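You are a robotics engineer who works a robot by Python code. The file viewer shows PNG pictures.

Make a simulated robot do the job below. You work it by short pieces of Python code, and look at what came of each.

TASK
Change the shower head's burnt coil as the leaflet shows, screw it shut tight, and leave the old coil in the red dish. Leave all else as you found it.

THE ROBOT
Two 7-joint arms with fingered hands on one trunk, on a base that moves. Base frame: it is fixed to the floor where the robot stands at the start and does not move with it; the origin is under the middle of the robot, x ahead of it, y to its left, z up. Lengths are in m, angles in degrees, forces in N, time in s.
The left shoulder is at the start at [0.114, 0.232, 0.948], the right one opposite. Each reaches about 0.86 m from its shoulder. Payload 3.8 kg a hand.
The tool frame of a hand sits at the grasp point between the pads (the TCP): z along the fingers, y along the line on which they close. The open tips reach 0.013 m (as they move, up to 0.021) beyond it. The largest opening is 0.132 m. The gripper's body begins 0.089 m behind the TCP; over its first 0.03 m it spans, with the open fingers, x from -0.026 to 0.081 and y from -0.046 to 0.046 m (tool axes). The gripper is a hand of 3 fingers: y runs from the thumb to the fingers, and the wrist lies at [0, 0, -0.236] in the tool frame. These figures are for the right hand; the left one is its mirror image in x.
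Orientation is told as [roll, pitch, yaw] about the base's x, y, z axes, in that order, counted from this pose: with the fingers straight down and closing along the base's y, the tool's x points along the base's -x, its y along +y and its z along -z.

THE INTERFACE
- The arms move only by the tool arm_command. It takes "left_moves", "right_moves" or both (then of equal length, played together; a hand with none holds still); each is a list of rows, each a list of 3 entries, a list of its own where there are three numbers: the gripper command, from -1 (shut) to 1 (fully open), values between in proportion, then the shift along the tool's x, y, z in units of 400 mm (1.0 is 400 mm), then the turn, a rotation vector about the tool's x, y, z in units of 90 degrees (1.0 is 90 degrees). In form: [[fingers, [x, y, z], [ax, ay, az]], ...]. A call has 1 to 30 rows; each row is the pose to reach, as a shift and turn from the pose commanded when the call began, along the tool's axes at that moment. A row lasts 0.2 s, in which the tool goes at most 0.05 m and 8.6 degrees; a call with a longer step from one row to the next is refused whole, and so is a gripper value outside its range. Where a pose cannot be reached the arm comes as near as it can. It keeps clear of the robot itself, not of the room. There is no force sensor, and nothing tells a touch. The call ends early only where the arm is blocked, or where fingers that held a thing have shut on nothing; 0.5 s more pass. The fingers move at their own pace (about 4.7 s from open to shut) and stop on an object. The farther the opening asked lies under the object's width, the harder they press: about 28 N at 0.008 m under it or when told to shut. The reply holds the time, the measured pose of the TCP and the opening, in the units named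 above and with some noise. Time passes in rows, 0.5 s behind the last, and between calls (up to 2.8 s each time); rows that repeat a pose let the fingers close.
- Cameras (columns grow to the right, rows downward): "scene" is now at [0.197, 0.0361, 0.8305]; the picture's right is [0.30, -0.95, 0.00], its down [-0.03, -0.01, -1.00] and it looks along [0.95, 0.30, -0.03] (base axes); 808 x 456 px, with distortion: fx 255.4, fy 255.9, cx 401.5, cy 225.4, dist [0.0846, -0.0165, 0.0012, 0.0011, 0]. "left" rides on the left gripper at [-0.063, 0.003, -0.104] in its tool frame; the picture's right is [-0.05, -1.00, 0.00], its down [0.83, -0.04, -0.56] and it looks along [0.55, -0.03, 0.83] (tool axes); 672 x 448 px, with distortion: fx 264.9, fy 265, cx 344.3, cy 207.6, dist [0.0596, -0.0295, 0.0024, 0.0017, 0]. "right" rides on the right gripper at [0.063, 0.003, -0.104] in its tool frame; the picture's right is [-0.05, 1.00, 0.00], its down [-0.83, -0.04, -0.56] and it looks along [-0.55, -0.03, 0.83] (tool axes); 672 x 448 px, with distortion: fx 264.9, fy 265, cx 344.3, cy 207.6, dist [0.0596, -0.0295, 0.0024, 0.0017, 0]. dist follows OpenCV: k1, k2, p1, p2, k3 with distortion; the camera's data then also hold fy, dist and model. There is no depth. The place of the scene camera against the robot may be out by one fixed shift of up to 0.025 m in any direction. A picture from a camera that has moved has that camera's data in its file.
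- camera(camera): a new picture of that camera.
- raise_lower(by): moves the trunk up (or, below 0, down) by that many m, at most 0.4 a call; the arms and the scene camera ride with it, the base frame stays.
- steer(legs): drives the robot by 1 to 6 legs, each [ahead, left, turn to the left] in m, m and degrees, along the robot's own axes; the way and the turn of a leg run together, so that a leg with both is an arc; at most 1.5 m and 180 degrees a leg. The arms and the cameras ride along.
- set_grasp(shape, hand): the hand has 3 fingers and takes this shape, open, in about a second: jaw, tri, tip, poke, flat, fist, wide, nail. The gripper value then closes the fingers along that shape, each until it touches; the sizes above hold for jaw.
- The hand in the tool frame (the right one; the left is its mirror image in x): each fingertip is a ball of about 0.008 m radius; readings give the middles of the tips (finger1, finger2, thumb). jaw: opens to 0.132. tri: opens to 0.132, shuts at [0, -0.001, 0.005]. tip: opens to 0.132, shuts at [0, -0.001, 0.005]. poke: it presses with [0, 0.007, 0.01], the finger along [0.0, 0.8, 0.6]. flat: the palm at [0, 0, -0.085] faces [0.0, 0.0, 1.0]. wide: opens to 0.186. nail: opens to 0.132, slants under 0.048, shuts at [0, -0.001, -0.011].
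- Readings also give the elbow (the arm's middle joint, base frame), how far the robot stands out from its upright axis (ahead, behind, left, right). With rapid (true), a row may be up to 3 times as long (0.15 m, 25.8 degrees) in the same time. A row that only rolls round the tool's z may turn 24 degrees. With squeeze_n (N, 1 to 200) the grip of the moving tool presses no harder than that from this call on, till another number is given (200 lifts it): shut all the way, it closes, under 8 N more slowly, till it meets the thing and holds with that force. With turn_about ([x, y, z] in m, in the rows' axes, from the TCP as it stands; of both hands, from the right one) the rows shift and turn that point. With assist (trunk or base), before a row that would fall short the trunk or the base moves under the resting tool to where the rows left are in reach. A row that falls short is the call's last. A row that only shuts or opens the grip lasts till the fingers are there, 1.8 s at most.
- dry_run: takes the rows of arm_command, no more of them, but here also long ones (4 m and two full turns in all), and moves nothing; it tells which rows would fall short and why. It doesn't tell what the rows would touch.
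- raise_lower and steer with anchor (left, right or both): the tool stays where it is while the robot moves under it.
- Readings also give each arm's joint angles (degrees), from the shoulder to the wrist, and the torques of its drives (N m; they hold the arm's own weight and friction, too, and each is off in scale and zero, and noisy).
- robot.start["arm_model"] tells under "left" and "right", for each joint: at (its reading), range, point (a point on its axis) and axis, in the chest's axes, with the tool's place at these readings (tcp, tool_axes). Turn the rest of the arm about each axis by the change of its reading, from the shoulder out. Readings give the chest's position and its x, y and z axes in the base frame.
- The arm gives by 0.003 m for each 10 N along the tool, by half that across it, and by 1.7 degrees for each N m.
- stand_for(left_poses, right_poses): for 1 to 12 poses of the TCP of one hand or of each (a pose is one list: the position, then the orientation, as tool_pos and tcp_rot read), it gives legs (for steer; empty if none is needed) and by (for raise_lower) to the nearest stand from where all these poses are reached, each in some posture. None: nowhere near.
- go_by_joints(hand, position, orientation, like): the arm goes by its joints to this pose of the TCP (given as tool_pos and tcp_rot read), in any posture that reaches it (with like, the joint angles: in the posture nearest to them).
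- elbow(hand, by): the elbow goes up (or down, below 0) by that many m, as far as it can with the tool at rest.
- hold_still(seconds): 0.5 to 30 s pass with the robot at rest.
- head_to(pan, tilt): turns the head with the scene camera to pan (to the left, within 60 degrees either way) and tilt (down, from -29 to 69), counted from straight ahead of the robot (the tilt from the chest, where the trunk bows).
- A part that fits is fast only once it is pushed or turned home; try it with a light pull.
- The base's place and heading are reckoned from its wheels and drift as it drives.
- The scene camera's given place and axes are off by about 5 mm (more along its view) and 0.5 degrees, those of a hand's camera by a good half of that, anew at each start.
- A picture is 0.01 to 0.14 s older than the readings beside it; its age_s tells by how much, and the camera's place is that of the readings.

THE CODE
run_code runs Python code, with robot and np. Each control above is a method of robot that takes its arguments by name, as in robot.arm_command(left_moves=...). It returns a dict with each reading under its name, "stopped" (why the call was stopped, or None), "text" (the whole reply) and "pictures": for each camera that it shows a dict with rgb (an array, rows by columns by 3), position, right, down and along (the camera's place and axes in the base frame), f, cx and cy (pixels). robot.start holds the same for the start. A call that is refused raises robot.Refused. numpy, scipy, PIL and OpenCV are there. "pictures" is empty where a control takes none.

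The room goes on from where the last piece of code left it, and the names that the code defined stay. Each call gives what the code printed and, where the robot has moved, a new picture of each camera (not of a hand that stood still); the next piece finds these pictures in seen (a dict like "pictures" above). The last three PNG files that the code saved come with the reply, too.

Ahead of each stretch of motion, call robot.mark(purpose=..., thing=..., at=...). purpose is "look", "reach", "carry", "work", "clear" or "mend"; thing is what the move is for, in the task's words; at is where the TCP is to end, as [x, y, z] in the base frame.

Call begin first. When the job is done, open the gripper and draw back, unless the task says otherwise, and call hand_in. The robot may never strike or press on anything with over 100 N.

Request:
begin()

```text
The code runs in /workdir/runs/start0.
t: 0.0
left_tool_pos: [0.3926, 0.1972, 0.9866]
left_tcp_rot: [-0.1, -0.1, 0.1]
left_grip_width: 0.1319
left_shape: jaw
left_fingertips: [[-0.0123, 0.0736, 0.0051], [0.0122, 0.0743, 0.0053], [0.0005, -0.0751, 0.0043]]
left_joint angles: [146.0, 79.4, -59.2, 112.7, -51.7, 115.2, -12.0]
left_joint torques: [12.04, -0.52, 5.11, -4.26, 0.01, -0.02, -0.16]
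left_elbow: [0.3178, 0.4492, 1.0791]
right_tool_pos: [0.3601, -0.0923, 0.9871]
right_tcp_rot: [0.0, 0.0, -0.1]
right_grip_width: 0.1323
right_shape: jaw
right_fingertips: [[0.0124, 0.0737, 0.0053], [-0.012, 0.0737, 0.0045], [-0.0004, -0.0749, 0.0036]]
right_joint angles: [143.5, 58.2, -49.4, 112.1, 128.0, -115.2, 10.1]
right_joint torques: [14.65, 2.22, 3.6, -3.0, -0.03, 0.01, 0.05]
right_elbow: [0.3832, -0.3524, 1.0823]
trunk travel left (down, up): [-0.232, 0.25]
robot x, y, heading: [-0.0003, 0.0013, 0.2]
stands out: [0.48, 0.3, 0.519, 0.425]
chest position: [0.0674, 0.0, 0.9393]
chest axes: [[0.8057, 0.0, -0.5924], [0.0, 1.0, 0.0], [0.5924, 0.0, 0.8057]]
head pan, tilt: [17.6, 1.9]
at 0 s; pictures: scene, right, left
```

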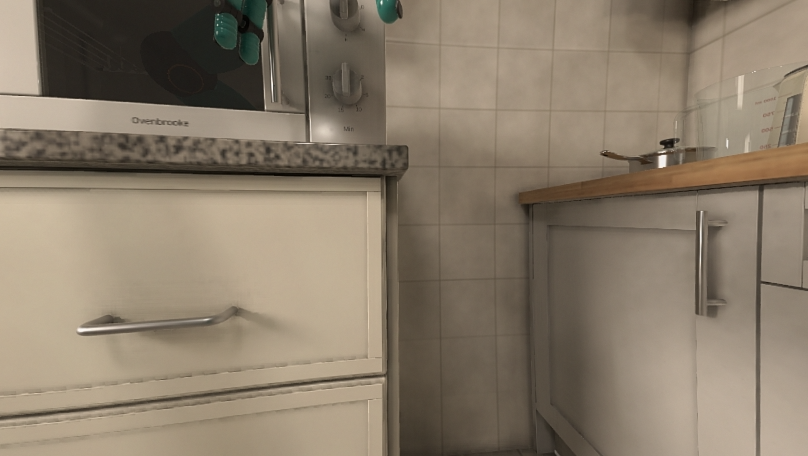

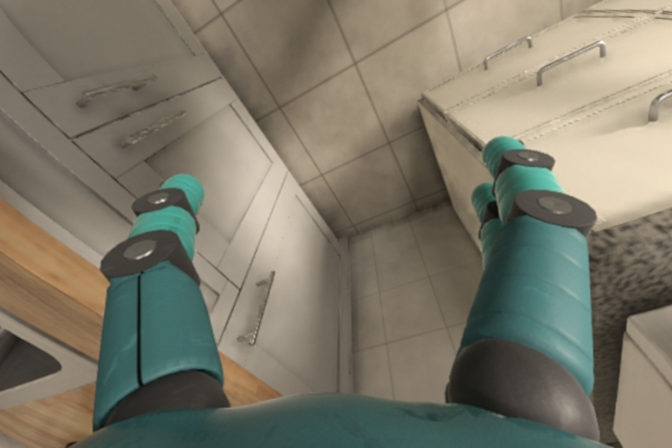

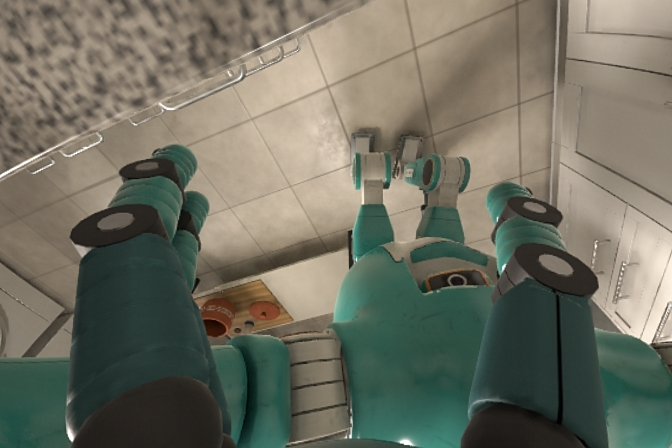

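```python
s=robot.start
for k,v in s.items():
    if k not in('pictures','text'): print(k,v)
for k,p in s['pictures'].items():
    print(k,{a:(b if a!='rgb' else b.shape) for a,b in p.items()})
from PIL import Image
im=Image.fromarray(s['pictures']['left']['rgb']).crop((170,240,370,360)).resize((1200,720),Image.LANCZOS); im.save('a.png')
print([m for m in dir(robot) if not m.startswith('_')])
```

```text
stopped None
t 0.0
left_tool_pos [0.3926, 0.1972, 0.9866]
left_tcp_rot [-0.1, -0.1, 0.1]
left_grip_width 0.1319
left_shape jaw
left_fingertips [[-0.0123, 0.0736, 0.0051], [0.0122, 0.0743, 0.0053], [0.0005, -0.0751, 0.0043]]
left_joint angles [146.0, 79.4, -59.2, 112.7, -51.7, 115.2, -12.0]
left_joint torques [12.04, -0.52, 5.11, -4.26, 0.01, -0.02, -0.16]
left_elbow [0.3178, 0.4492, 1.0791]
right_tool_pos [0.3601, -0.0923, 0.9871]
right_tcp_rot [0.0, 0.0, -0.1]
right_grip_width 0.1323
right_shape jaw
right_fingertips [[0.0124, 0.0737, 0.0053], [-0.012, 0.0737, 0.0045], [-0.0004, -0.0749, 0.0036]]
right_joint angles [143.5, 58.2, -49.4, 112.1, 128.0, -115.2, 10.1]
right_joint torques [14.65, 2.22, 3.6, -3.0, -0.03, 0.01, 0.05]
right_elbow [0.3832, -0.3524, 1.0823]
trunk travel left (down, up) [-0.232, 0.25]
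robot x, y, heading [-0.0003, 0.0013, 0.2]
stands out [0.48, 0.3, 0.519, 0.425]
chest position [0.0674, 0.0, 0.9393]
chest axes [[0.8057, 0.0, -0.5924], [0.0, 1.0, 0.0], [0.5924, 0.0, 0.8057]]
head pan, tilt [17.6, 1.9]
arm_model {'left': {'at': [145.97, 79.36, -59.23, 112.7, -51.69, 115.16, -12.05], 'range': [[-66.0, 170.0], [-23.0, 147.0], [-147.0, 147.0], [2.0, 144.0], [-164.0, 164.0], [-115.0, 115.0], [-172.0, 172.0]], 'point': [[0.02, 0.1739, 0.0], [0.0314, 0.2319, 0.0356], [0.0567, 0.3025, 0.0967], [0.1157, 0.4481, 0.2614], [0.1133, 0.3763, 0.3306], [0.0931, 0.1971, 0.4226], [0.1257, 0.1971, 0.3783]], 'axis': [[0.0, -0.9553, -0.2955], [-0.8287, -0.1654, 0.5346], [-0.2612, -0.7306, -0.6309], [0.9653, -0.1969, -0.1717], [0.0997, 0.8851, -0.4546], [0.7879, 0.2088, 0.5794], [-0.5924, 0.0001, 0.8056]], 'slides': [False, False, False, False, False, False, False], 'tcp': [0.2332, 0.1971, 0.2322], 'tool_axes': [[-0.8056, -0.0001, -0.5924], [0.0, 1.0, -0.0002], [0.5924, -0.0001, -0.8056]]}, 'right': {'at': [143.48, 58.18, -49.39, 112.09, 128.03, -115.17, 10.11], 'range': [[-66.0, 170.0], [-23.0, 147.0], [-147.0, 147.0], [2.0, 144.0], [-164.0, 164.0], [-115.0, 115.0], [-172.0, 172.0]], 'point': [[0.02, -0.1739, 0.0], [0.0321, -0.232, 0.0351], [0.0756, -0.2753, 0.1099], [0.1703, -0.3532, 0.3017], [0.1439, -0.272, 0.3531], [0.0672, -0.0916, 0.4036], [0.0998, -0.0916, 0.3593]], 'axis': [[0.0, -0.9553, 0.2955], [0.8036, -0.1759, -0.5686], [0.4492, -0.4475, 0.7733], [-0.8642, -0.4373, 0.2489], [-0.3791, 0.8911, 0.2494], [0.7931, 0.1739, 0.5838], [0.5928, 0.0004, -0.8054]], 'slides': [False, False, False, False, False, False, False], 'tcp': [0.2073, -0.0915, 0.2133], 'tool_axes': [[-0.8054, 0.0016, -0.5928], [0.001, 1.0, 0.0012], [0.5928, 0.0004, -0.8054]]}}
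scene {'position': array([0.197 , 0.0361, 0.8305]), 'right': array([ 0.3021, -0.9533,  0.    ]), 'down': array([-0.0316, -0.01  , -0.9994]), 'along': array([ 0.9528,  0.3019, -0.0332]), 'f': 255.4, 'cx': 401.5, 'cy': 225.4, 'fy': 255.9, 'dist': array([ 0.0846, -0.0165,  0.0012,  0.0011,  0.    ]), 'model': 'radial', 'age_s': 0.101, 'rgb': (456, 808, 3)}
right {'position': array([ 0.2975, -0.0892,  1.092 ]), 'right': array([0.0529, 0.9986, 0.0015]), 'down': array([ 0.8294, -0.0447,  0.557 ]), 'along': array([ 0.5563, -0.0282, -0.8306]), 'f': 264.9, 'cx': 344.3, 'cy': 207.6, 'fy': 265.0, 'dist': array([ 0.0596, -0.0295,  0.0024,  0.0017,  0.    ]), 'model': 'radial', 'age_s': 0.108, 'rgb': (448, 672, 3)}
left {'position': array([0.4545, 0.1998, 1.0919]), 'right': array([ 5.110e-02, -9.987e-01,  5.000e-04]), 'down': array([-0.8308, -0.0422,  0.5548]), 'along': array([-0.5541, -0.0287, -0.832 ]), 'f': 264.9, 'cx': 344.3, 'cy': 207.6, 'fy': 265.0, 'dist': array([ 0.0596, -0.0295,  0.0024,  0.0017,  0.    ]), 'model': 'radial', 'age_s': 0.118, 'rgb': (448, 672, 3)}
['Refused', 'start']
at 0 s; pictures: a.png
```

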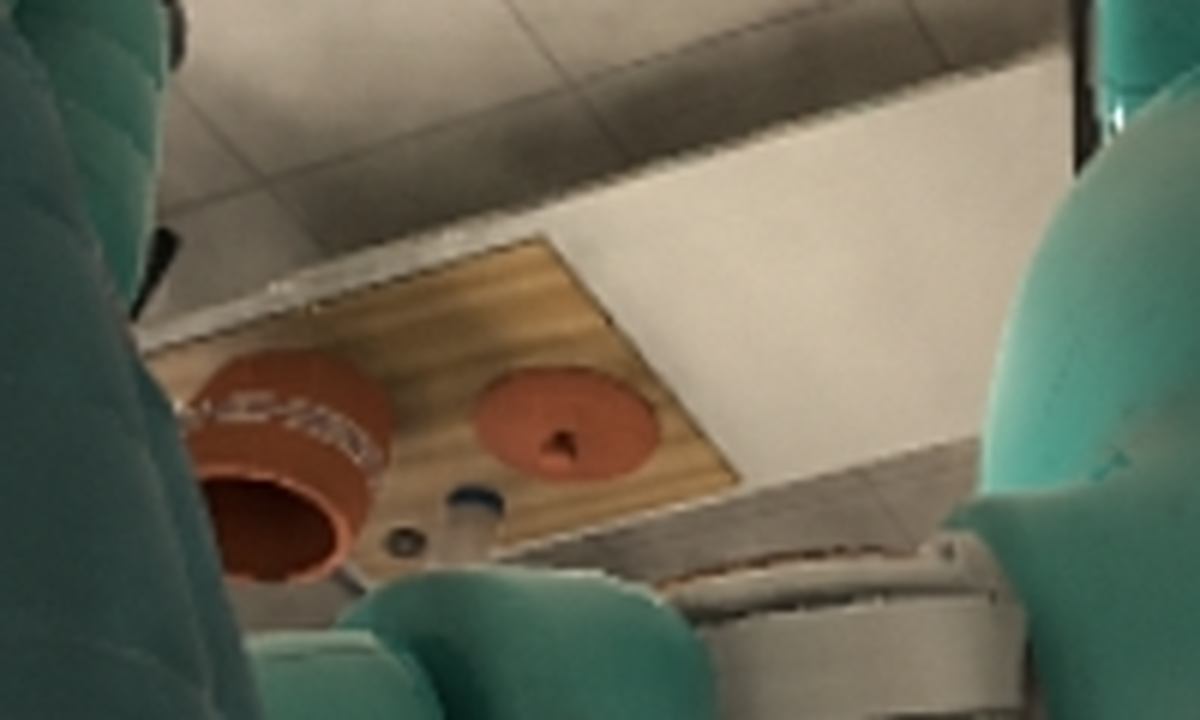

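```python
import cv2
from scipy.spatial.transform import Rotation as Rot
def save(p,name,box=None,scale=1):
    im=Image.fromarray(p['rgb'] if isinstance(p,dict) else p)
    if box: im=im.crop(box)
    if scale!=1: im=im.resize((int(im.width*scale),int(im.height*scale)),Image.BICUBIC)
    im.save(name)
def cam(c): 
    return robot.camera(camera=c)['pictures'][c]
robot.mark(purpose="look",thing="shower head",at=[0.39,0.2,0.99])
r=robot.head_to(pan=60,tilt=0); print(r['text'])
pL=cam('scene'); save(pL,'a.png',scale=1.5)
r=robot.head_to(pan=-60,tilt=0)
pR=cam('scene'); save(pR,'b.png',scale=1.5)
print({a:b for a,b in pR.items() if a!='rgb'})
```

```text
t: 1.2
left_tool_pos: [0.3926, 0.1972, 0.9866]
left_tcp_rot: [-0.1, -0.1, 0.1]
left_grip_width: 0.1319
left_shape: jaw
left_fingertips: [[-0.0123, 0.0736, 0.0051], [0.0122, 0.0743, 0.0053], [0.0005, -0.0751, 0.0043]]
left_joint angles: [146.0, 79.4, -59.2, 112.7, -51.7, 115.2, -12.0]
left_joint torques: [12.2, -0.47, 5.09, -4.53, -0.01, -0.07, -0.15]
left_elbow: [0.3178, 0.4492, 1.0791]
right_tool_pos: [0.3601, -0.0923, 0.9871]
right_tcp_rot: [0.0, 0.0, -0.1]
right_grip_width: 0.1323
right_shape: jaw
right_fingertips: [[0.0124, 0.0737, 0.0053], [-0.012, 0.0737, 0.0045], [-0.0004, -0.0749, 0.0036]]
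right_joint angles: [143.5, 58.2, -49.4, 112.1, 128.0, -115.2, 10.1]
right_joint torques: [14.56, 2.28, 3.63, -3.08, -0.05, 0.02, 0.04]
right_elbow: [0.3832, -0.3524, 1.0823]
trunk travel left (down, up): [-0.232, 0.25]
robot x, y, heading: [-0.0003, 0.0013, 0.2]
stands out: [0.48, 0.3, 0.519, 0.425]
chest position: [0.0674, 0.0, 0.9393]
chest axes: [[0.8057, 0.0, -0.5924], [0.0, 1.0, 0.0], [0.5924, 0.0, 0.8057]]
head pan, tilt: [34.4, 22.9]
cut short: leg 1
{'position': array([ 0.1815, -0.067 ,  0.7864]), 'right': array([-0.5634, -0.8262,  0.    ]), 'down': array([-0.3214,  0.2192, -0.9212]), 'along': array([ 0.7611, -0.519 , -0.389 ]), 'f': 255.4, 'cx': 401.5, 'cy': 225.4, 'fy': 255.9, 'dist': array([ 0.0846, -0.0165,  0.0012,  0.0011,  0.    ]), 'model': 'radial', 'age_s': 0.106}
at 3 s; pictures: scene, a.png, b.png
```

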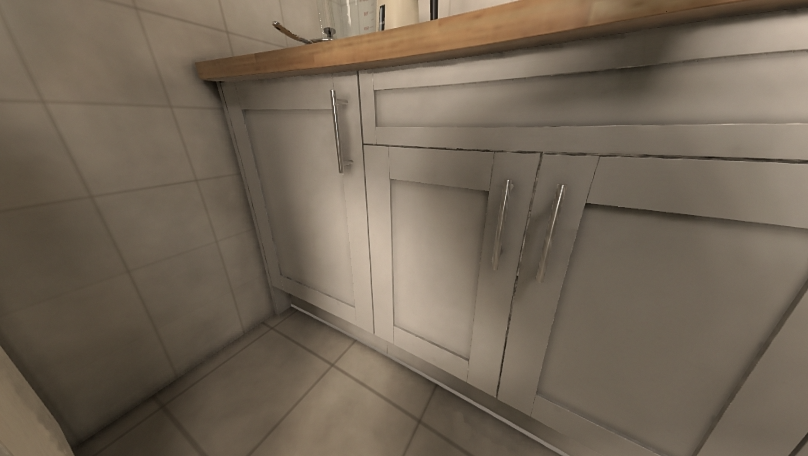

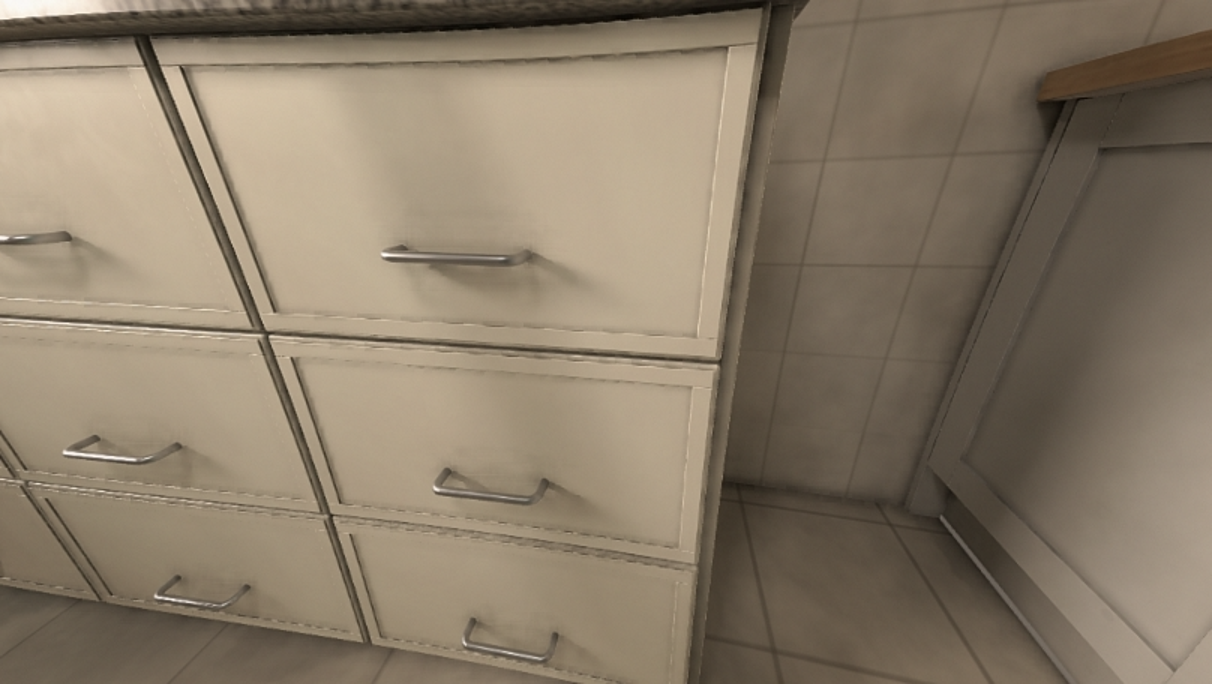

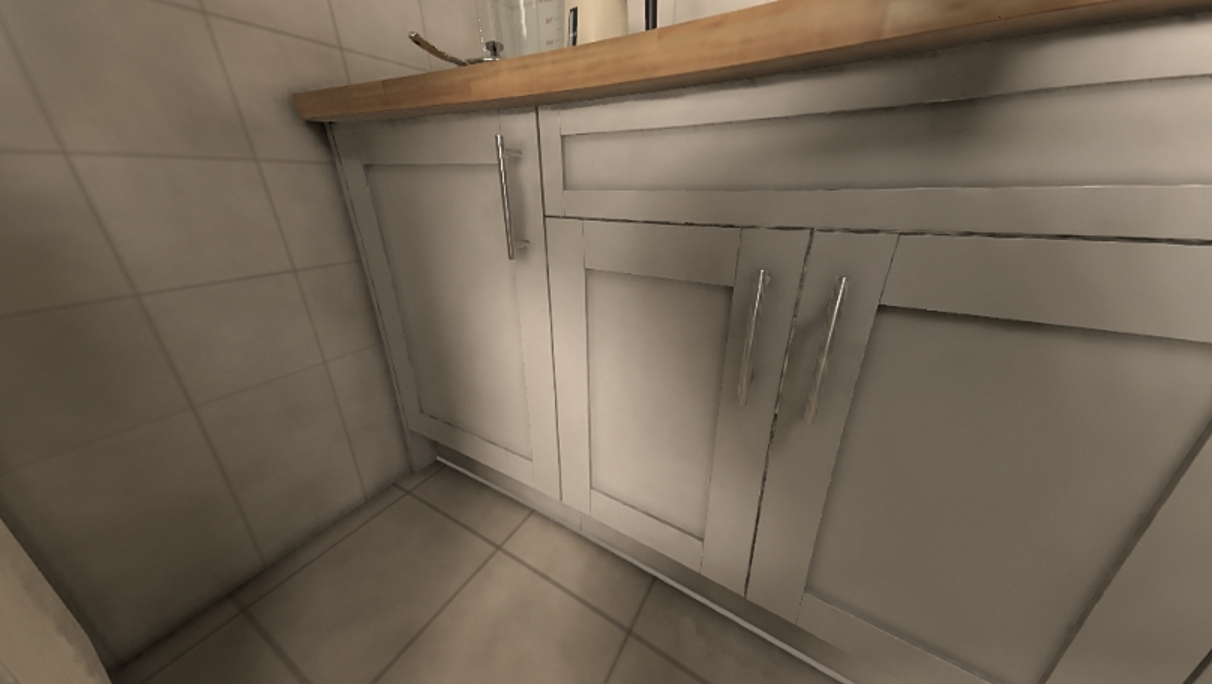

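```python
def K(p): return np.array([[p['f'],0,p['cx']],[0,p.get('fy',p['f']),p['cy']],[0,0,1.]])
def Rc(p): return np.array([p['right'],p['down'],p['along']]).T
def ray(p,u,v):
    x=cv2.undistortPointsIter(np.array([[[u,v]]],float),K(p),np.array(p['dist'],float),None,None,(3,100,1e-10))[0,0]
    d=Rc(p)@np.array([x[0],x[1],1]); return d/np.linalg.norm(d)
def onz(p,u,v,z):
    d=ray(p,u,v); o=np.array(p['position']); return o+d*(z-o[2])/d[2]
def proj(p,P):
    P=np.atleast_2d(np.array(P,float)); c=(P-p['position'])@Rc(p)
    x=c[:,0]/c[:,2]; y=c[:,1]/c[:,2]; k1,k2,p1,p2,k3=p['dist']; r2=x*x+y*y
    f=1+k1*r2+k2*r2*r2
    xd=x*f+2*p1*x*y+p2*(r2+2*x*x); yd=y*f+p1*(r2+2*y*y)+2*p2*x*y
    uv=np.stack([p['f']*xd+p['cx'],p['fy']*yd+p['cy']],1)
    lim=5.0 if p['rgb'].shape[1]==808 else 3.0
    uv[(c[:,2]<=0)|(r2>lim)]=-1e4
    return uv
def ortho(p,z,x0,x1,y0,y1,res):
    xs=np.arange(x1,x0,-res); ys=np.arange(y1,y0,-res)
    X,Y=np.meshgrid(xs,ys,indexing='ij')
    uv=proj(p,np.stack([X.ravel(),Y.ravel(),np.full(X.size,z)],1)).astype(np.float32)
    return cv2.remap(p['rgb'],uv[:,0].reshape(X.shape),uv[:,1].reshape(X.shape),cv2.INTER_CUBIC)
def tri(obs):
    A=np.zeros((3,3));b=np.zeros(3)
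    for p,u,v in obs:
        d=ray(p,u,v);M=np.eye(3)-np.outer(d,d);A+=M;b+=M@p['position']
    X=np.linalg.solve(A,b)
    return X,[np.round(proj(p,X)[0]-[u,v],1) for p,u,v in obs]
np.set_printoptions(precision=4,suppress=True)
P0=s['pictures']
print('counter corner',tri([(P0['scene'],407,147),(pL,810/1.5,0)]))
for n,p,pts in [('R',pR,[(292,307),(562,452),(78,447),(275,318)]),('L',pL,[(700/1.5,680/1.5),(100/1.5,598/1.5),(724/1.5,485/1.5)]),('left',P0['left'],[(553,90),(555,200),(305,35),(30,178),(350,258),(190,278),(66,315),(0,262)])]:
    for q in pts: print(n,q,onz(p,*q,0))
for q in [(195,298),(348,248),(292,320),(335,312)]: print('table',onz(P0['left'],*q,0.75))
ims=[ortho(p,0,-2.5,1.5,-2,2.5,0.005) for p in (P0['left'],)]
Image.fromarray(ims[0]).save('a.png')
save(P0['left'],'b.png',scale=2)
```

```text
counter corner (array([0.6996, 0.1811, 0.9526]), [array([1.3, 9.3]), array([  1.5, -16.9])])
R (292, 307) [ 1.2252 -0.1876  0.    ]
R (562, 452) [ 0.2955 -0.6295  0.    ]
R (78, 447) [1.001  0.3608 0.    ]
R (275, 318) [ 1.1961 -0.1149  0.    ]
L (466.6666666666667, 453.3333333333333) [ 0.6044  0.1599 -0.    ]
L (66.66666666666667, 398.6666666666667) [0.0886 1.1969 0.    ]
L (482.6666666666667, 323.3333333333333) [ 1.0553  0.2615 -0.    ]
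left (553, 90) [ 0.2964 -0.5885  0.    ]
left (555, 200) [-0.1768 -0.8298  0.    ]
left (305, 35) [0.4283 0.3329 0.    ]
left (30, 178) [-0.18   1.588  0.   ]
left (350, 258) [-0.6128  0.1126  0.    ]
left (190, 278) [-0.814   1.0445  0.    ]
left (66, 315) [-1.1994  1.9356  0.    ]
left (0, 262) [-0.7318  2.0849  0.    ]
table [0.0004 0.4693 0.75  ]
table [0.1436 0.1774 0.75  ]
table [-0.065   0.2845  0.75  ]
table [-0.0338  0.1942  0.75  ]
at 3 s; pictures: a.png, b.png
```

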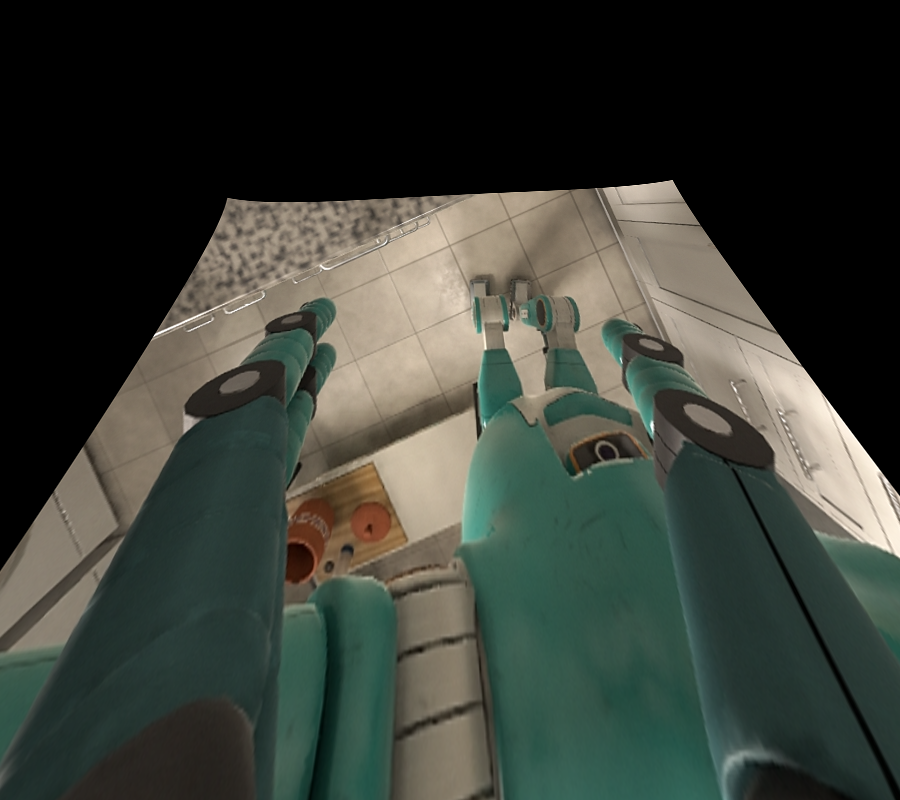

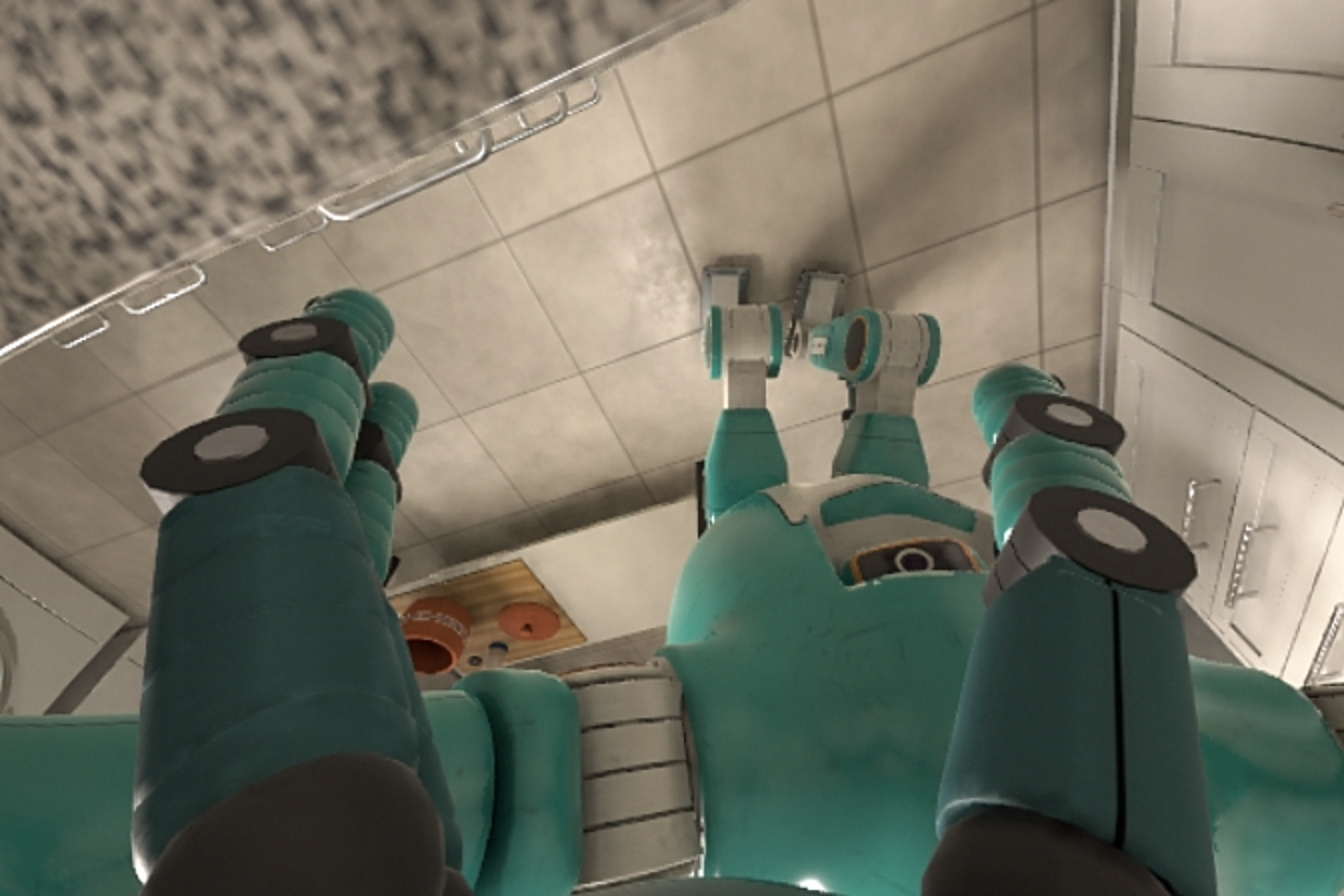

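```python
def show(r,keys=('t','left_tool_pos','left_tcp_rot','left_grip_width','left_joint angles','left_elbow','right_tool_pos','right_tcp_rot','right_grip_width','right_joint angles','right_elbow','robot x, y, heading','stands out','chest position','trunk travel left (down, up)','head pan, tilt','stopped')):
    global last
    last=r
    for k in keys:
        if k in r: print(k,r[k])
    ex=[l for l in r['text'].split('\n') if l.split(':')[0] not in s]
    if ex: print('EXTRA',ex)
robot.mark(purpose="look",thing="shower head",at=[0.39,0.2,1.237])
r=robot.raise_lower(by=0.25); show(r); print(r['chest axes'])
pR2=cam('scene'); save(pR2,'a.png',scale=1.5)
r=robot.head_to(pan=60,tilt=10); show(r,('head pan, tilt',))
```

```text
t 6.7
left_tool_pos [0.395, 0.1975, 1.2345]
left_tcp_rot [-0.1, 0.1, -0.2]
left_grip_width 0.1319
left_joint angles [109.8, 66.0, -57.8, 96.6, -63.1, 114.9, -26.1]
left_elbow [0.2542, 0.4218, 1.3348]
right_tool_pos [0.3645, -0.0922, 1.2347]
right_tcp_rot [0.1, 0.3, -0.1]
right_grip_width 0.1323
right_joint angles [111.3, 50.3, -52.4, 97.4, 117.3, -115.0, -8.2]
right_elbow [0.2973, -0.3465, 1.333]
robot x, y, heading [-0.0001, 0.0013, 0.2]
stands out [0.482, 0.28, 0.495, 0.42]
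chest position [-0.0168, 0.0008, 1.1838]
trunk travel left (down, up) [-0.482, 0.0]
head pan, tilt [-34.3, 22.9]
stopped None
[[0.9924, 0.0, -0.1227], [0.0, 1.0, -0.0001], [0.1227, 0.0001, 0.9924]]
head pan, tilt [45.9, 10.0]
EXTRA ['cut short: leg 1']
at 9 s; pictures: scene, right, left, a.png
```

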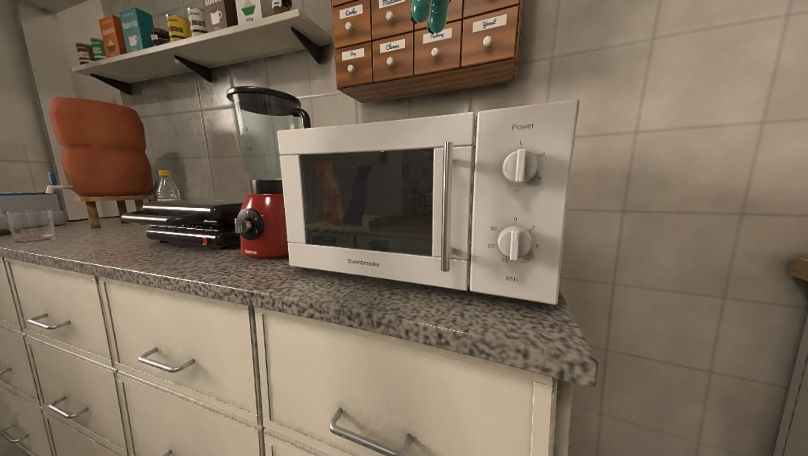

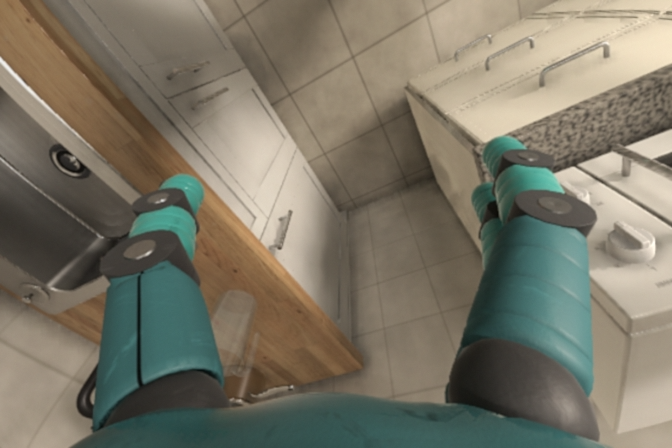

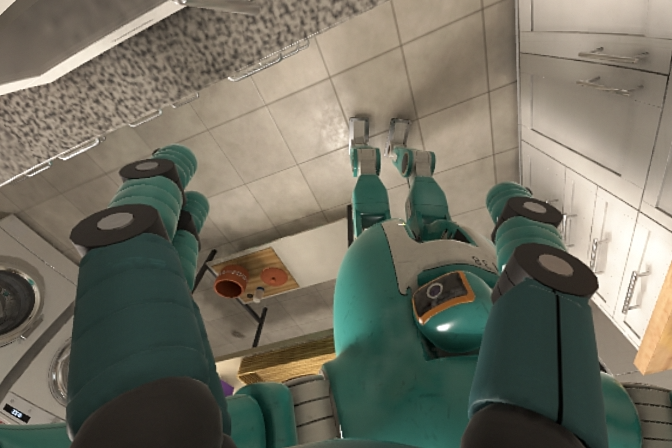

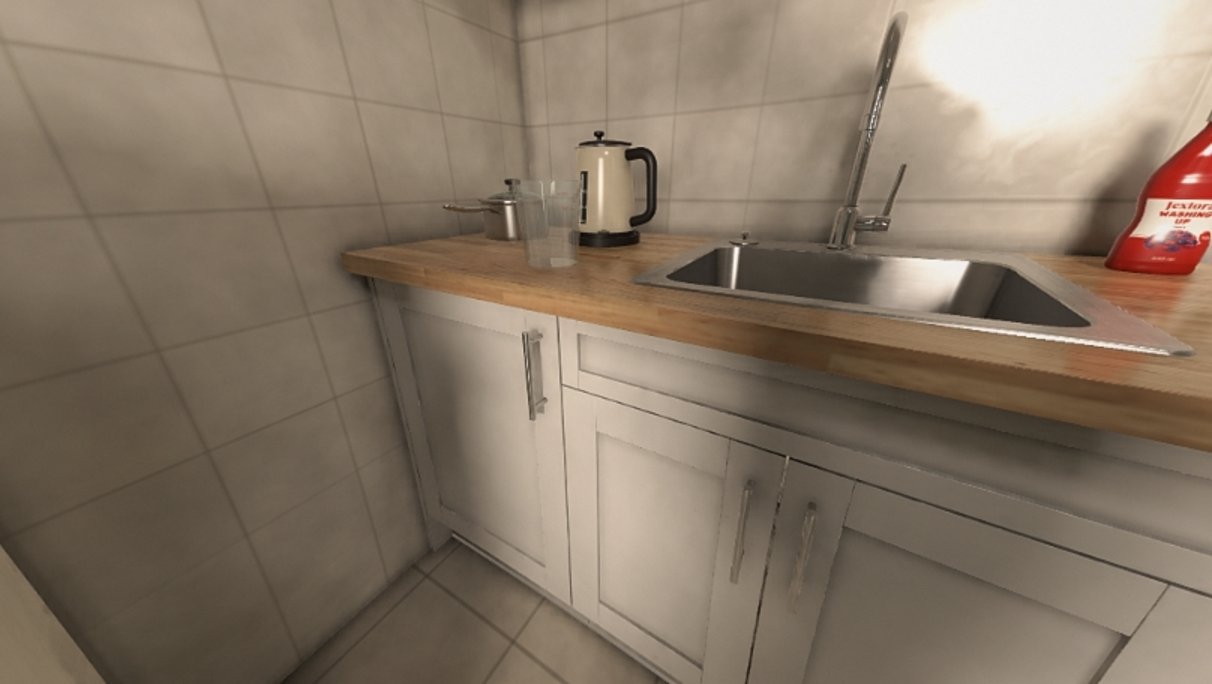

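```python
P1=dict(seen)
n=np.array([np.cos(np.radians(27)),np.sin(np.radians(27)),0]); tt=np.array([-n[1],n[0],0])
def nt(P): return np.array([P@n,P@tt,P[2]])
for nm,a,b in [('lid',(264,311),(274,276)),('board corner',(260,279),(272,247)),('board c2',(293,320),(299,286)),('leg',(350,231),(349,205)),('leg2',(198,279),(214,251))]:
    X,e=tri([(P0['left'],*a),(P1['left'],*b)]); print(nm,X,nt(X),e)
for z in (0.75,0.85,0.9):
    print(z,[nt(onz(P1['left'],*q,z)) for q in [(215,358),(333,328),(240,372),(335,350)]])
X,e=tri([(P0['scene'],407,147),(P1['scene'],596,361)]); print(X,nt(X),e)
print([nt(onz(P1['scene'],*q,X[2])) for q in [(0,250),(250,291),(596,361)]])
print([nt(onz(pR2,q[0]/1.5,q[1]/1.5,0.9)) for q in [(343,253),(1210,405)]])
save(P1['left'],'a.png',(170,180,400,420),4)
```

```text
lid [-0.8413  0.5712  0.1896] [-0.4903  0.8909  0.1896] [array([-0.1, -0.1]), array([0.1, 0. ])]
board corner [-0.6366  0.5765  0.1495] [-0.3055  0.8027  0.1495] [array([0.5, 0.1]), array([-0.4, -0.1])]
board c2 [-0.9691  0.4266  0.1547] [-0.6698  0.8201  0.1547] [array([-0.1, -0. ]), array([0., 0.])]
leg [-0.3929  0.1273  0.0324] [-0.2923  0.2918  0.0324] [array([-0.1, -0. ]), array([ 0.1, -0. ])]
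leg2 [-0.8637  1.0304 -0.0375] [-0.3018  1.3102 -0.0375] [array([-0.4, -0.2]), array([0.4, 0.2])]
0.75 [array([-0.3222,  0.9225,  0.75  ]), array([-0.3405,  0.3921,  0.75  ]), array([-0.4603,  0.8983,  0.75  ]), array([-0.4785,  0.4486,  0.75  ])]
0.85 [array([-0.1834,  0.7617,  0.85  ]), array([-0.1987,  0.321 ,  0.85  ]), array([-0.2982,  0.7416,  0.85  ]), array([-0.3133,  0.368 ,  0.85  ])]
0.9 [array([-0.1141,  0.6812,  0.9   ]), array([-0.1277,  0.2855,  0.9   ]), array([-0.2171,  0.6632,  0.9   ]), array([-0.2307,  0.3277,  0.9   ])]
[0.5011 0.1258 0.9155] [ 0.5036 -0.1154  0.9155] [array([-0.2,  0.1]), array([0.4, 0.1])]
[array([0.5284, 1.1551, 0.9155]), array([0.5139, 0.3562, 0.9155]), array([ 0.5036, -0.1151,  0.9155])]
[array([ 1.0777, -0.6491,  0.9   ]), array([-0.1115, -0.6103,  0.9   ])]
at 9 s; pictures: a.png
```

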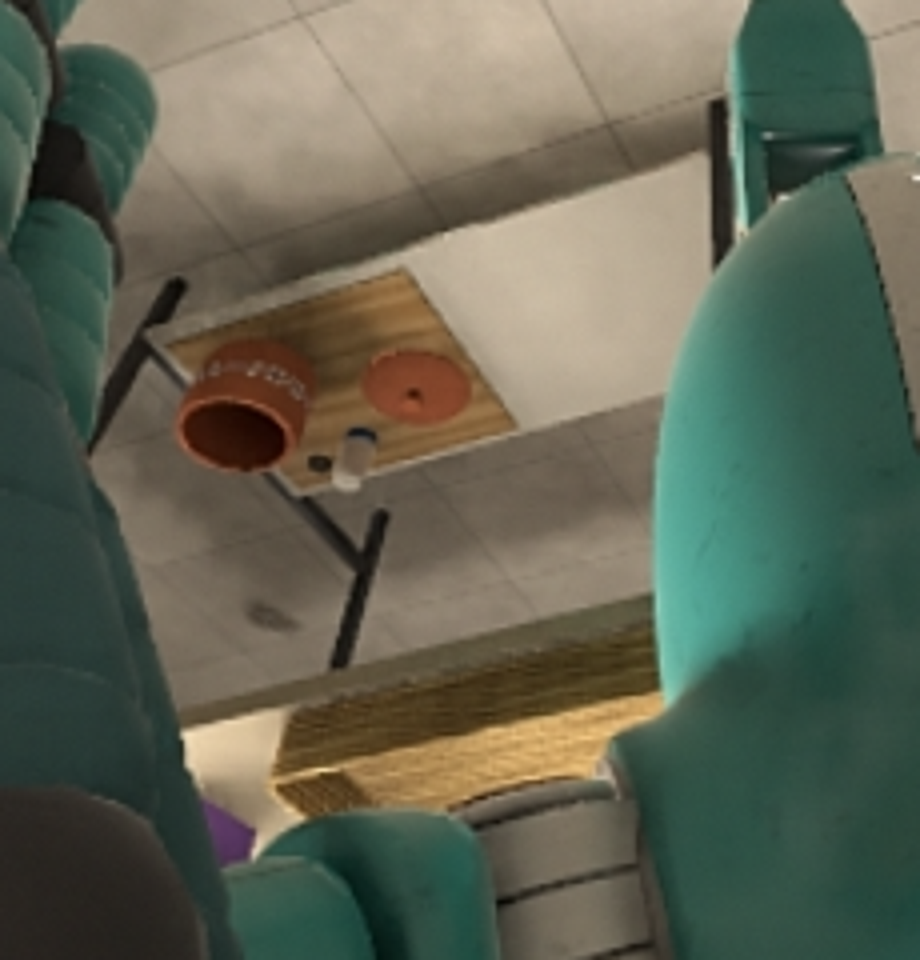

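```python
robot.mark(purpose="look",thing="shower head",at=[-0.40,0.18,1.235])
r=robot.steer(legs=[[0,0,130]]); show(r)
p=cam('scene'); save(p,'a.png',scale=2)
```

```text
t 14.3
left_tool_pos [-0.4094, 0.1582, 1.2361]
left_tcp_rot [-0.2, -0.2, 132.2]
left_grip_width 0.1319
left_joint angles [110.0, 66.0, -57.7, 96.6, -63.1, 114.9, -26.0]
left_elbow [-0.4829, -0.0968, 1.3348]
right_tool_pos [-0.1746, 0.3286, 1.2365]
right_tcp_rot [0.1, 0.0, 132.1]
right_grip_width 0.1323
right_joint angles [111.6, 50.4, -52.3, 97.5, 117.4, -115.0, -8.0]
right_elbow [0.0624, 0.4557, 1.3325]
robot x, y, heading [0.0, -0.0007, 132.1]
stands out [0.48, 0.28, 0.495, 0.42]
chest position [0.0123, -0.0145, 1.1839]
trunk travel left (down, up) [-0.482, 0.0]
head pan, tilt [45.9, 10.0]
stopped None
at 14 s; pictures: scene, right, left, a.png
```

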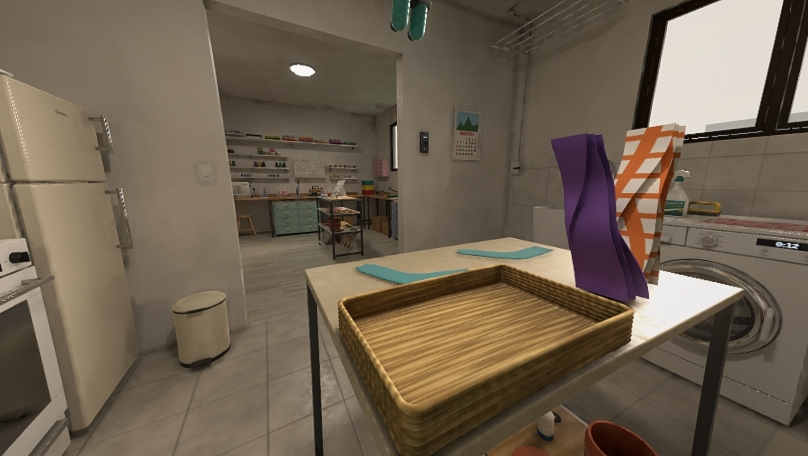

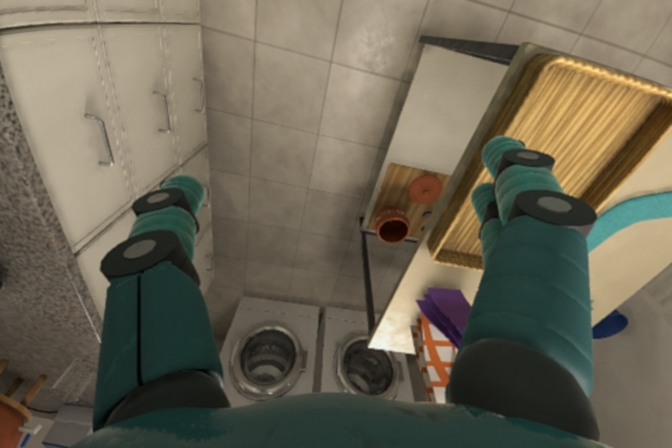

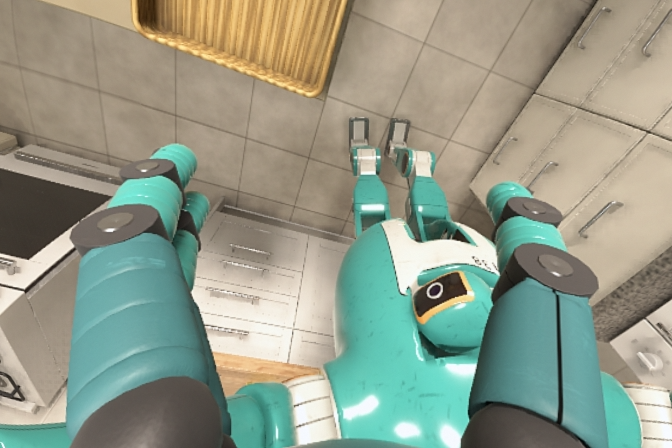

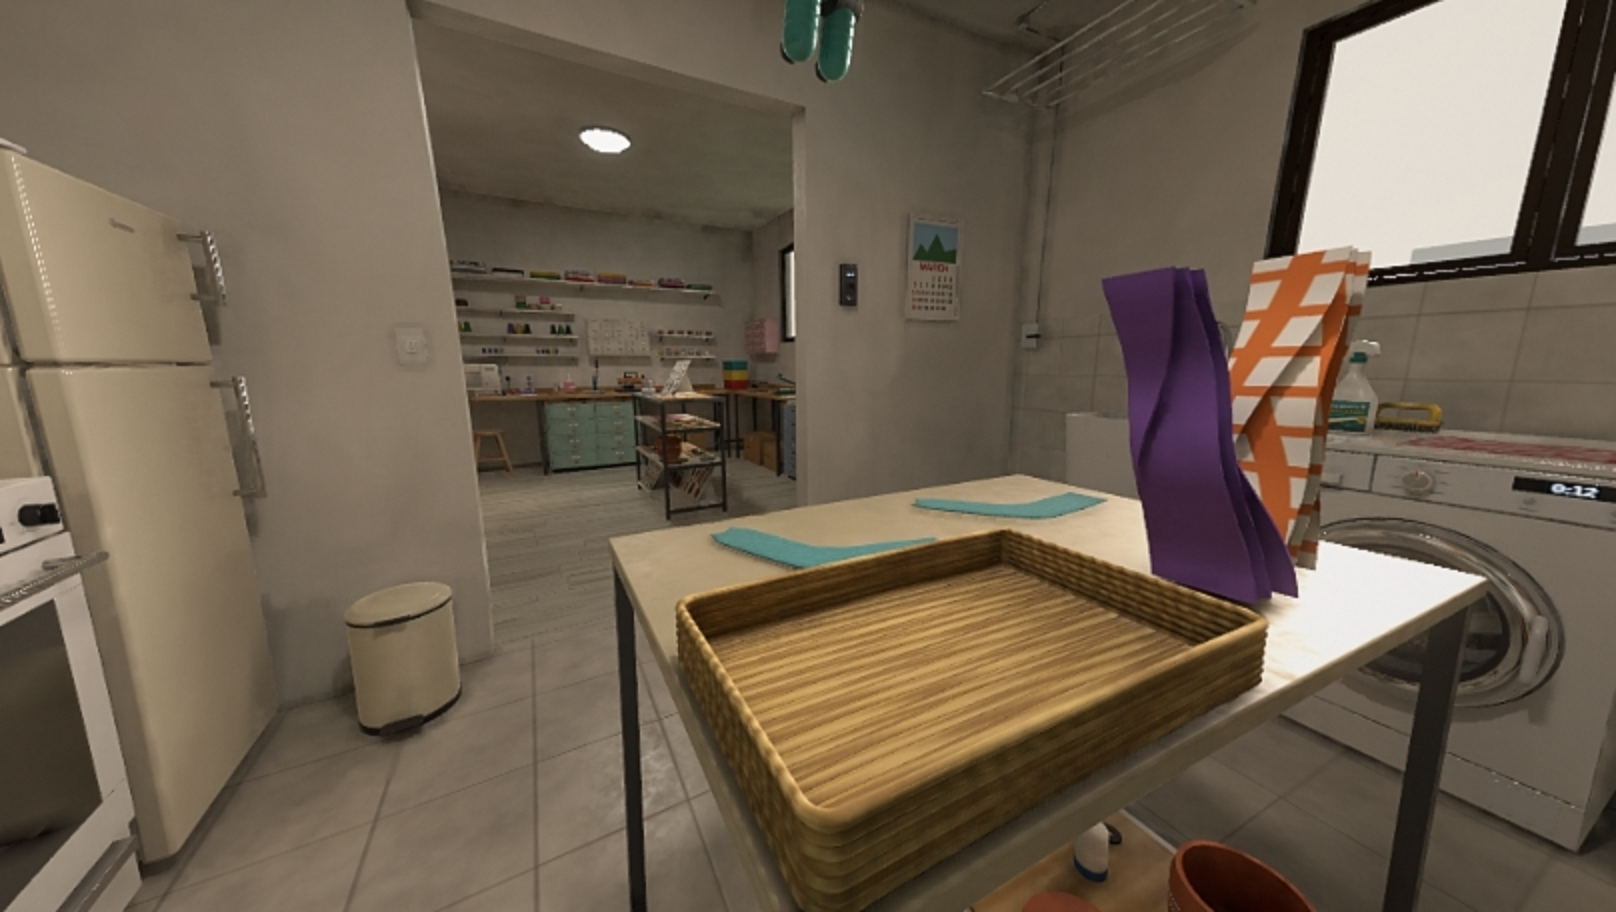

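```python
P2=dict(seen)
def avg(c,N=6):
    ps=[cam(c) for _ in range(N)]
    q=dict(ps[-1]); q['rgb']=np.mean([a['rgb'] for a in ps],0).round().astype(np.uint8)
    return q
p=avg('scene'); P2['scene']=p
save(p,'a.png',(290,160,400,270),8)
r=robot.head_to(pan=-20,tilt=10)
p2=cam('scene'); save(p2,'b.png',scale=2)
```

```text
at 16 s; pictures: scene, a.png, b.png
```

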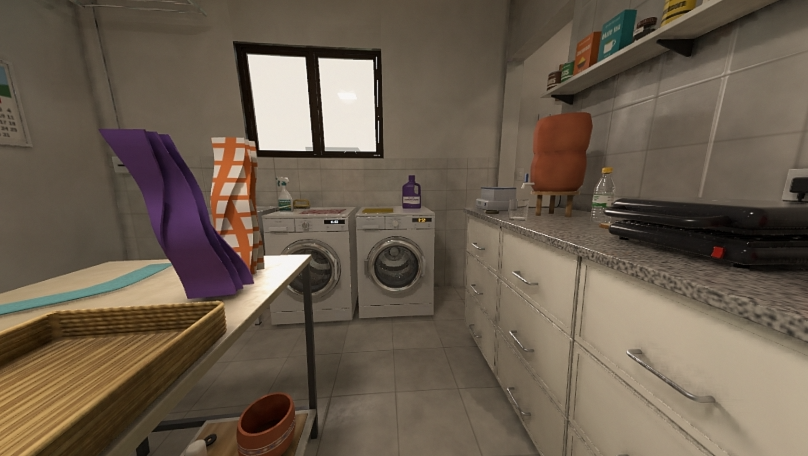

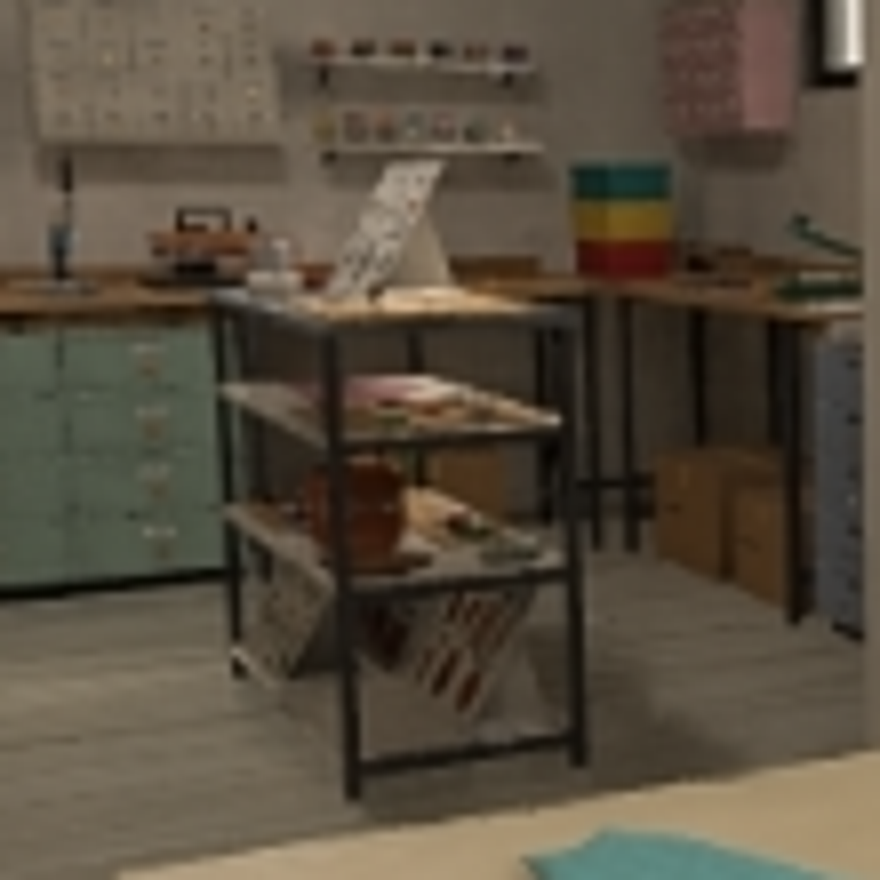

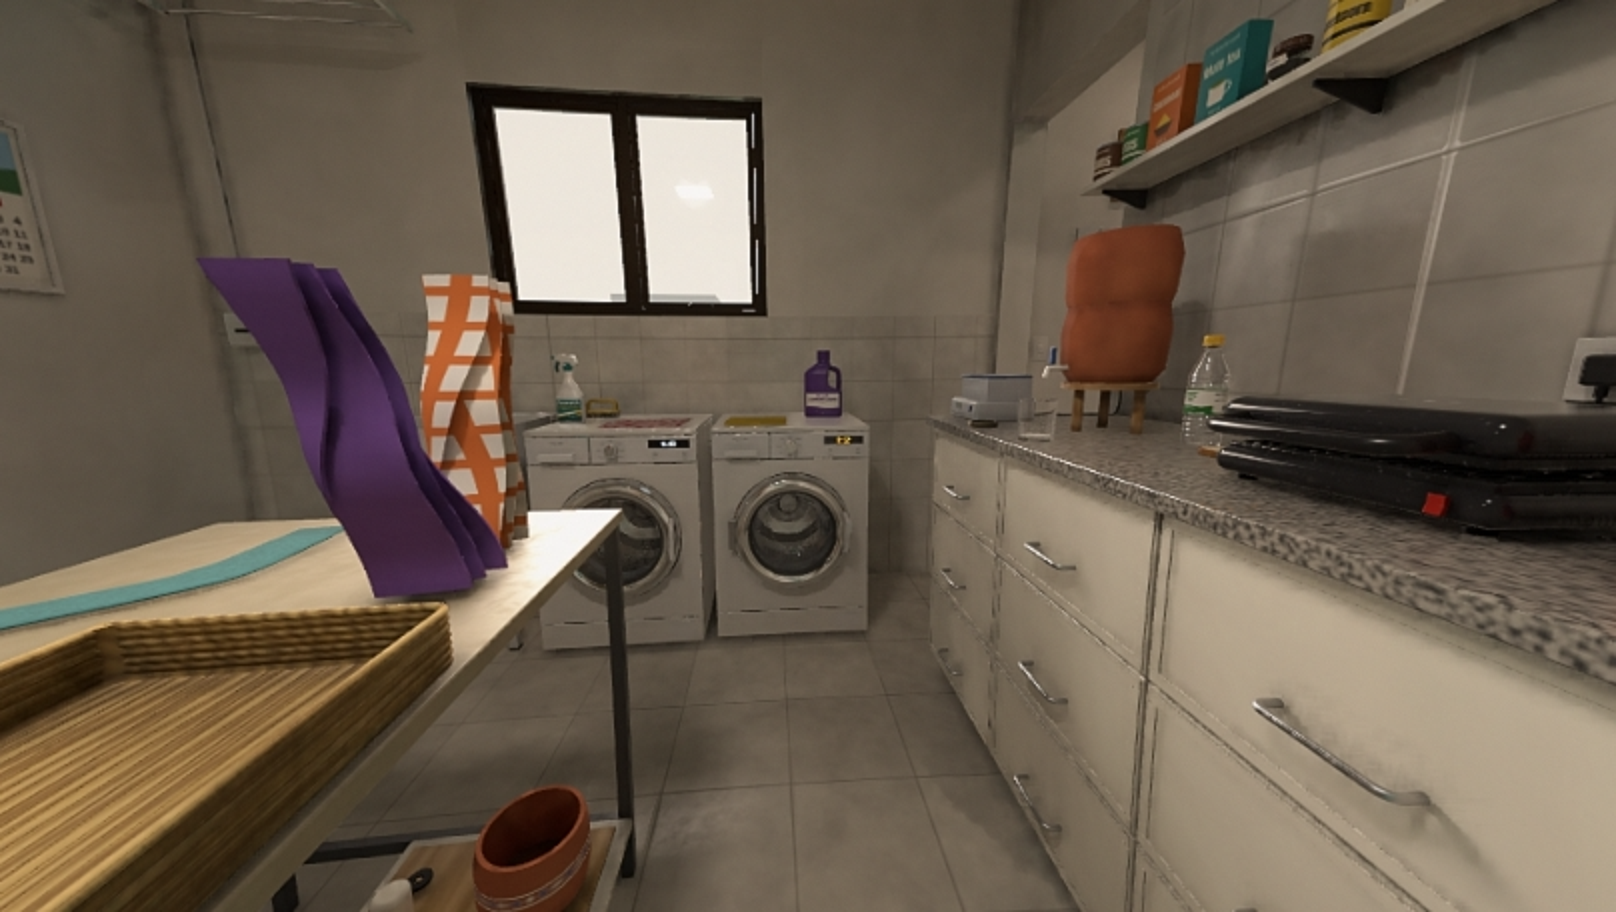

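```python
p=P2['scene']
pts={'door L':(494,657),'bin R':(460,700),'bin front':(400,742),'fridge far':(278,712),'fridge near':(168,868),'stove':(142,890),'cart near L':(2*(290+352/8),2*(160+798/8)),'cart near R':(2*(290+580/8),2*(160+765/8)),'cart far L':(2*(290+238/8),2*(160+678/8)),'green L':(548,474),'green R':(632,465),'stool':(510,471),'blue':(790,480)}
for k,q in pts.items():
    X=onz(p,q[0]/2,q[1]/2,0); print(k,X,nt(X))
X,e=tri([(p,1487/2,578/2),(P2['right'],368,347)]); print('table corner',nt(X),e)
h=X[2]
print(nt(onz(p,610/2,540/2,h)),nt(onz(p,1020/2,474/2,h)),nt(onz(P2['right'],526,43,h)))
d=ray(p,802/2,480/2); o=p['position']; L=nt(onz(p,494/2,657/2,0))[0]
print('door R',nt(o+d*(L-o@n)/(d@n)))
print('stove handle',tri([(p,106/2,556/2),(P2['left'],16,155)]), nt(tri([(p,106/2,556/2),(P2['left'],16,155)])[0]))
print([nt(onz(P2['left'],*q,0)) for q in [(224,205),(350,238)]])
im=np.maximum(ortho(p,0,-6,1,-2.5,3,0.006),0)
Image.fromarray(im).save('a.png')
```

```text
door L [-2.0375 -1.0045  0.    ] [-2.2715  0.03    0.    ]
bin R [-1.7972 -0.9767  0.    ] [-2.0447 -0.0544  0.    ]
bin front [-1.6222 -1.032   0.    ] [-1.9139 -0.183   0.    ]
fridge far [-1.7896 -1.501   0.    ] [-2.276  -0.5249  0.    ]
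fridge near [-1.2776 -1.2554  0.    ] [-1.7082 -0.5385  0.    ]
stove [-1.2302 -1.2542  0.    ] [-1.6655 -0.559   0.    ]
cart near L [-3.6719 -0.7418  0.    ] [-3.6084  1.0061  0.    ]
cart near R [-3.8512 -0.3687  0.    ] [-3.5988  1.4199  0.    ]
cart far L [-4.5303 -1.1744  0.    ] [-4.5697  1.0103  0.    ]
green L [-5.1865 -2.2163  0.    ] [-5.6274  0.3799  0.    ]
green R [-5.5854 -1.5441  0.    ] [-5.6776  1.1599  0.    ]
stool [-5.344  -2.6432  0.    ] [-5.9616  0.071   0.    ]
blue [-4.8298  0.1182  0.    ] [-4.2498  2.298   0.    ]
table corner [-0.2897  1.2364  0.812 ] [array([7.1, 3.7]), array([3.1, 1.8])]
[-0.9738  0.2746  0.812 ] [-0.9843  1.2543  0.812 ] [-0.2934  0.2701  0.812 ]
door R [-2.2715  1.3379  0.5192]
stove handle (array([-0.6887, -0.405 ,  0.907 ]), [array([75. ,  3.4]), array([ 9.9, 43.7])]) [-0.7975 -0.0482  0.907 ]
[array([-0.7236, -0.6601, -0.    ]), array([ 0.076 , -0.6735,  0.    ])]
at 16 s; pictures: a.png
```

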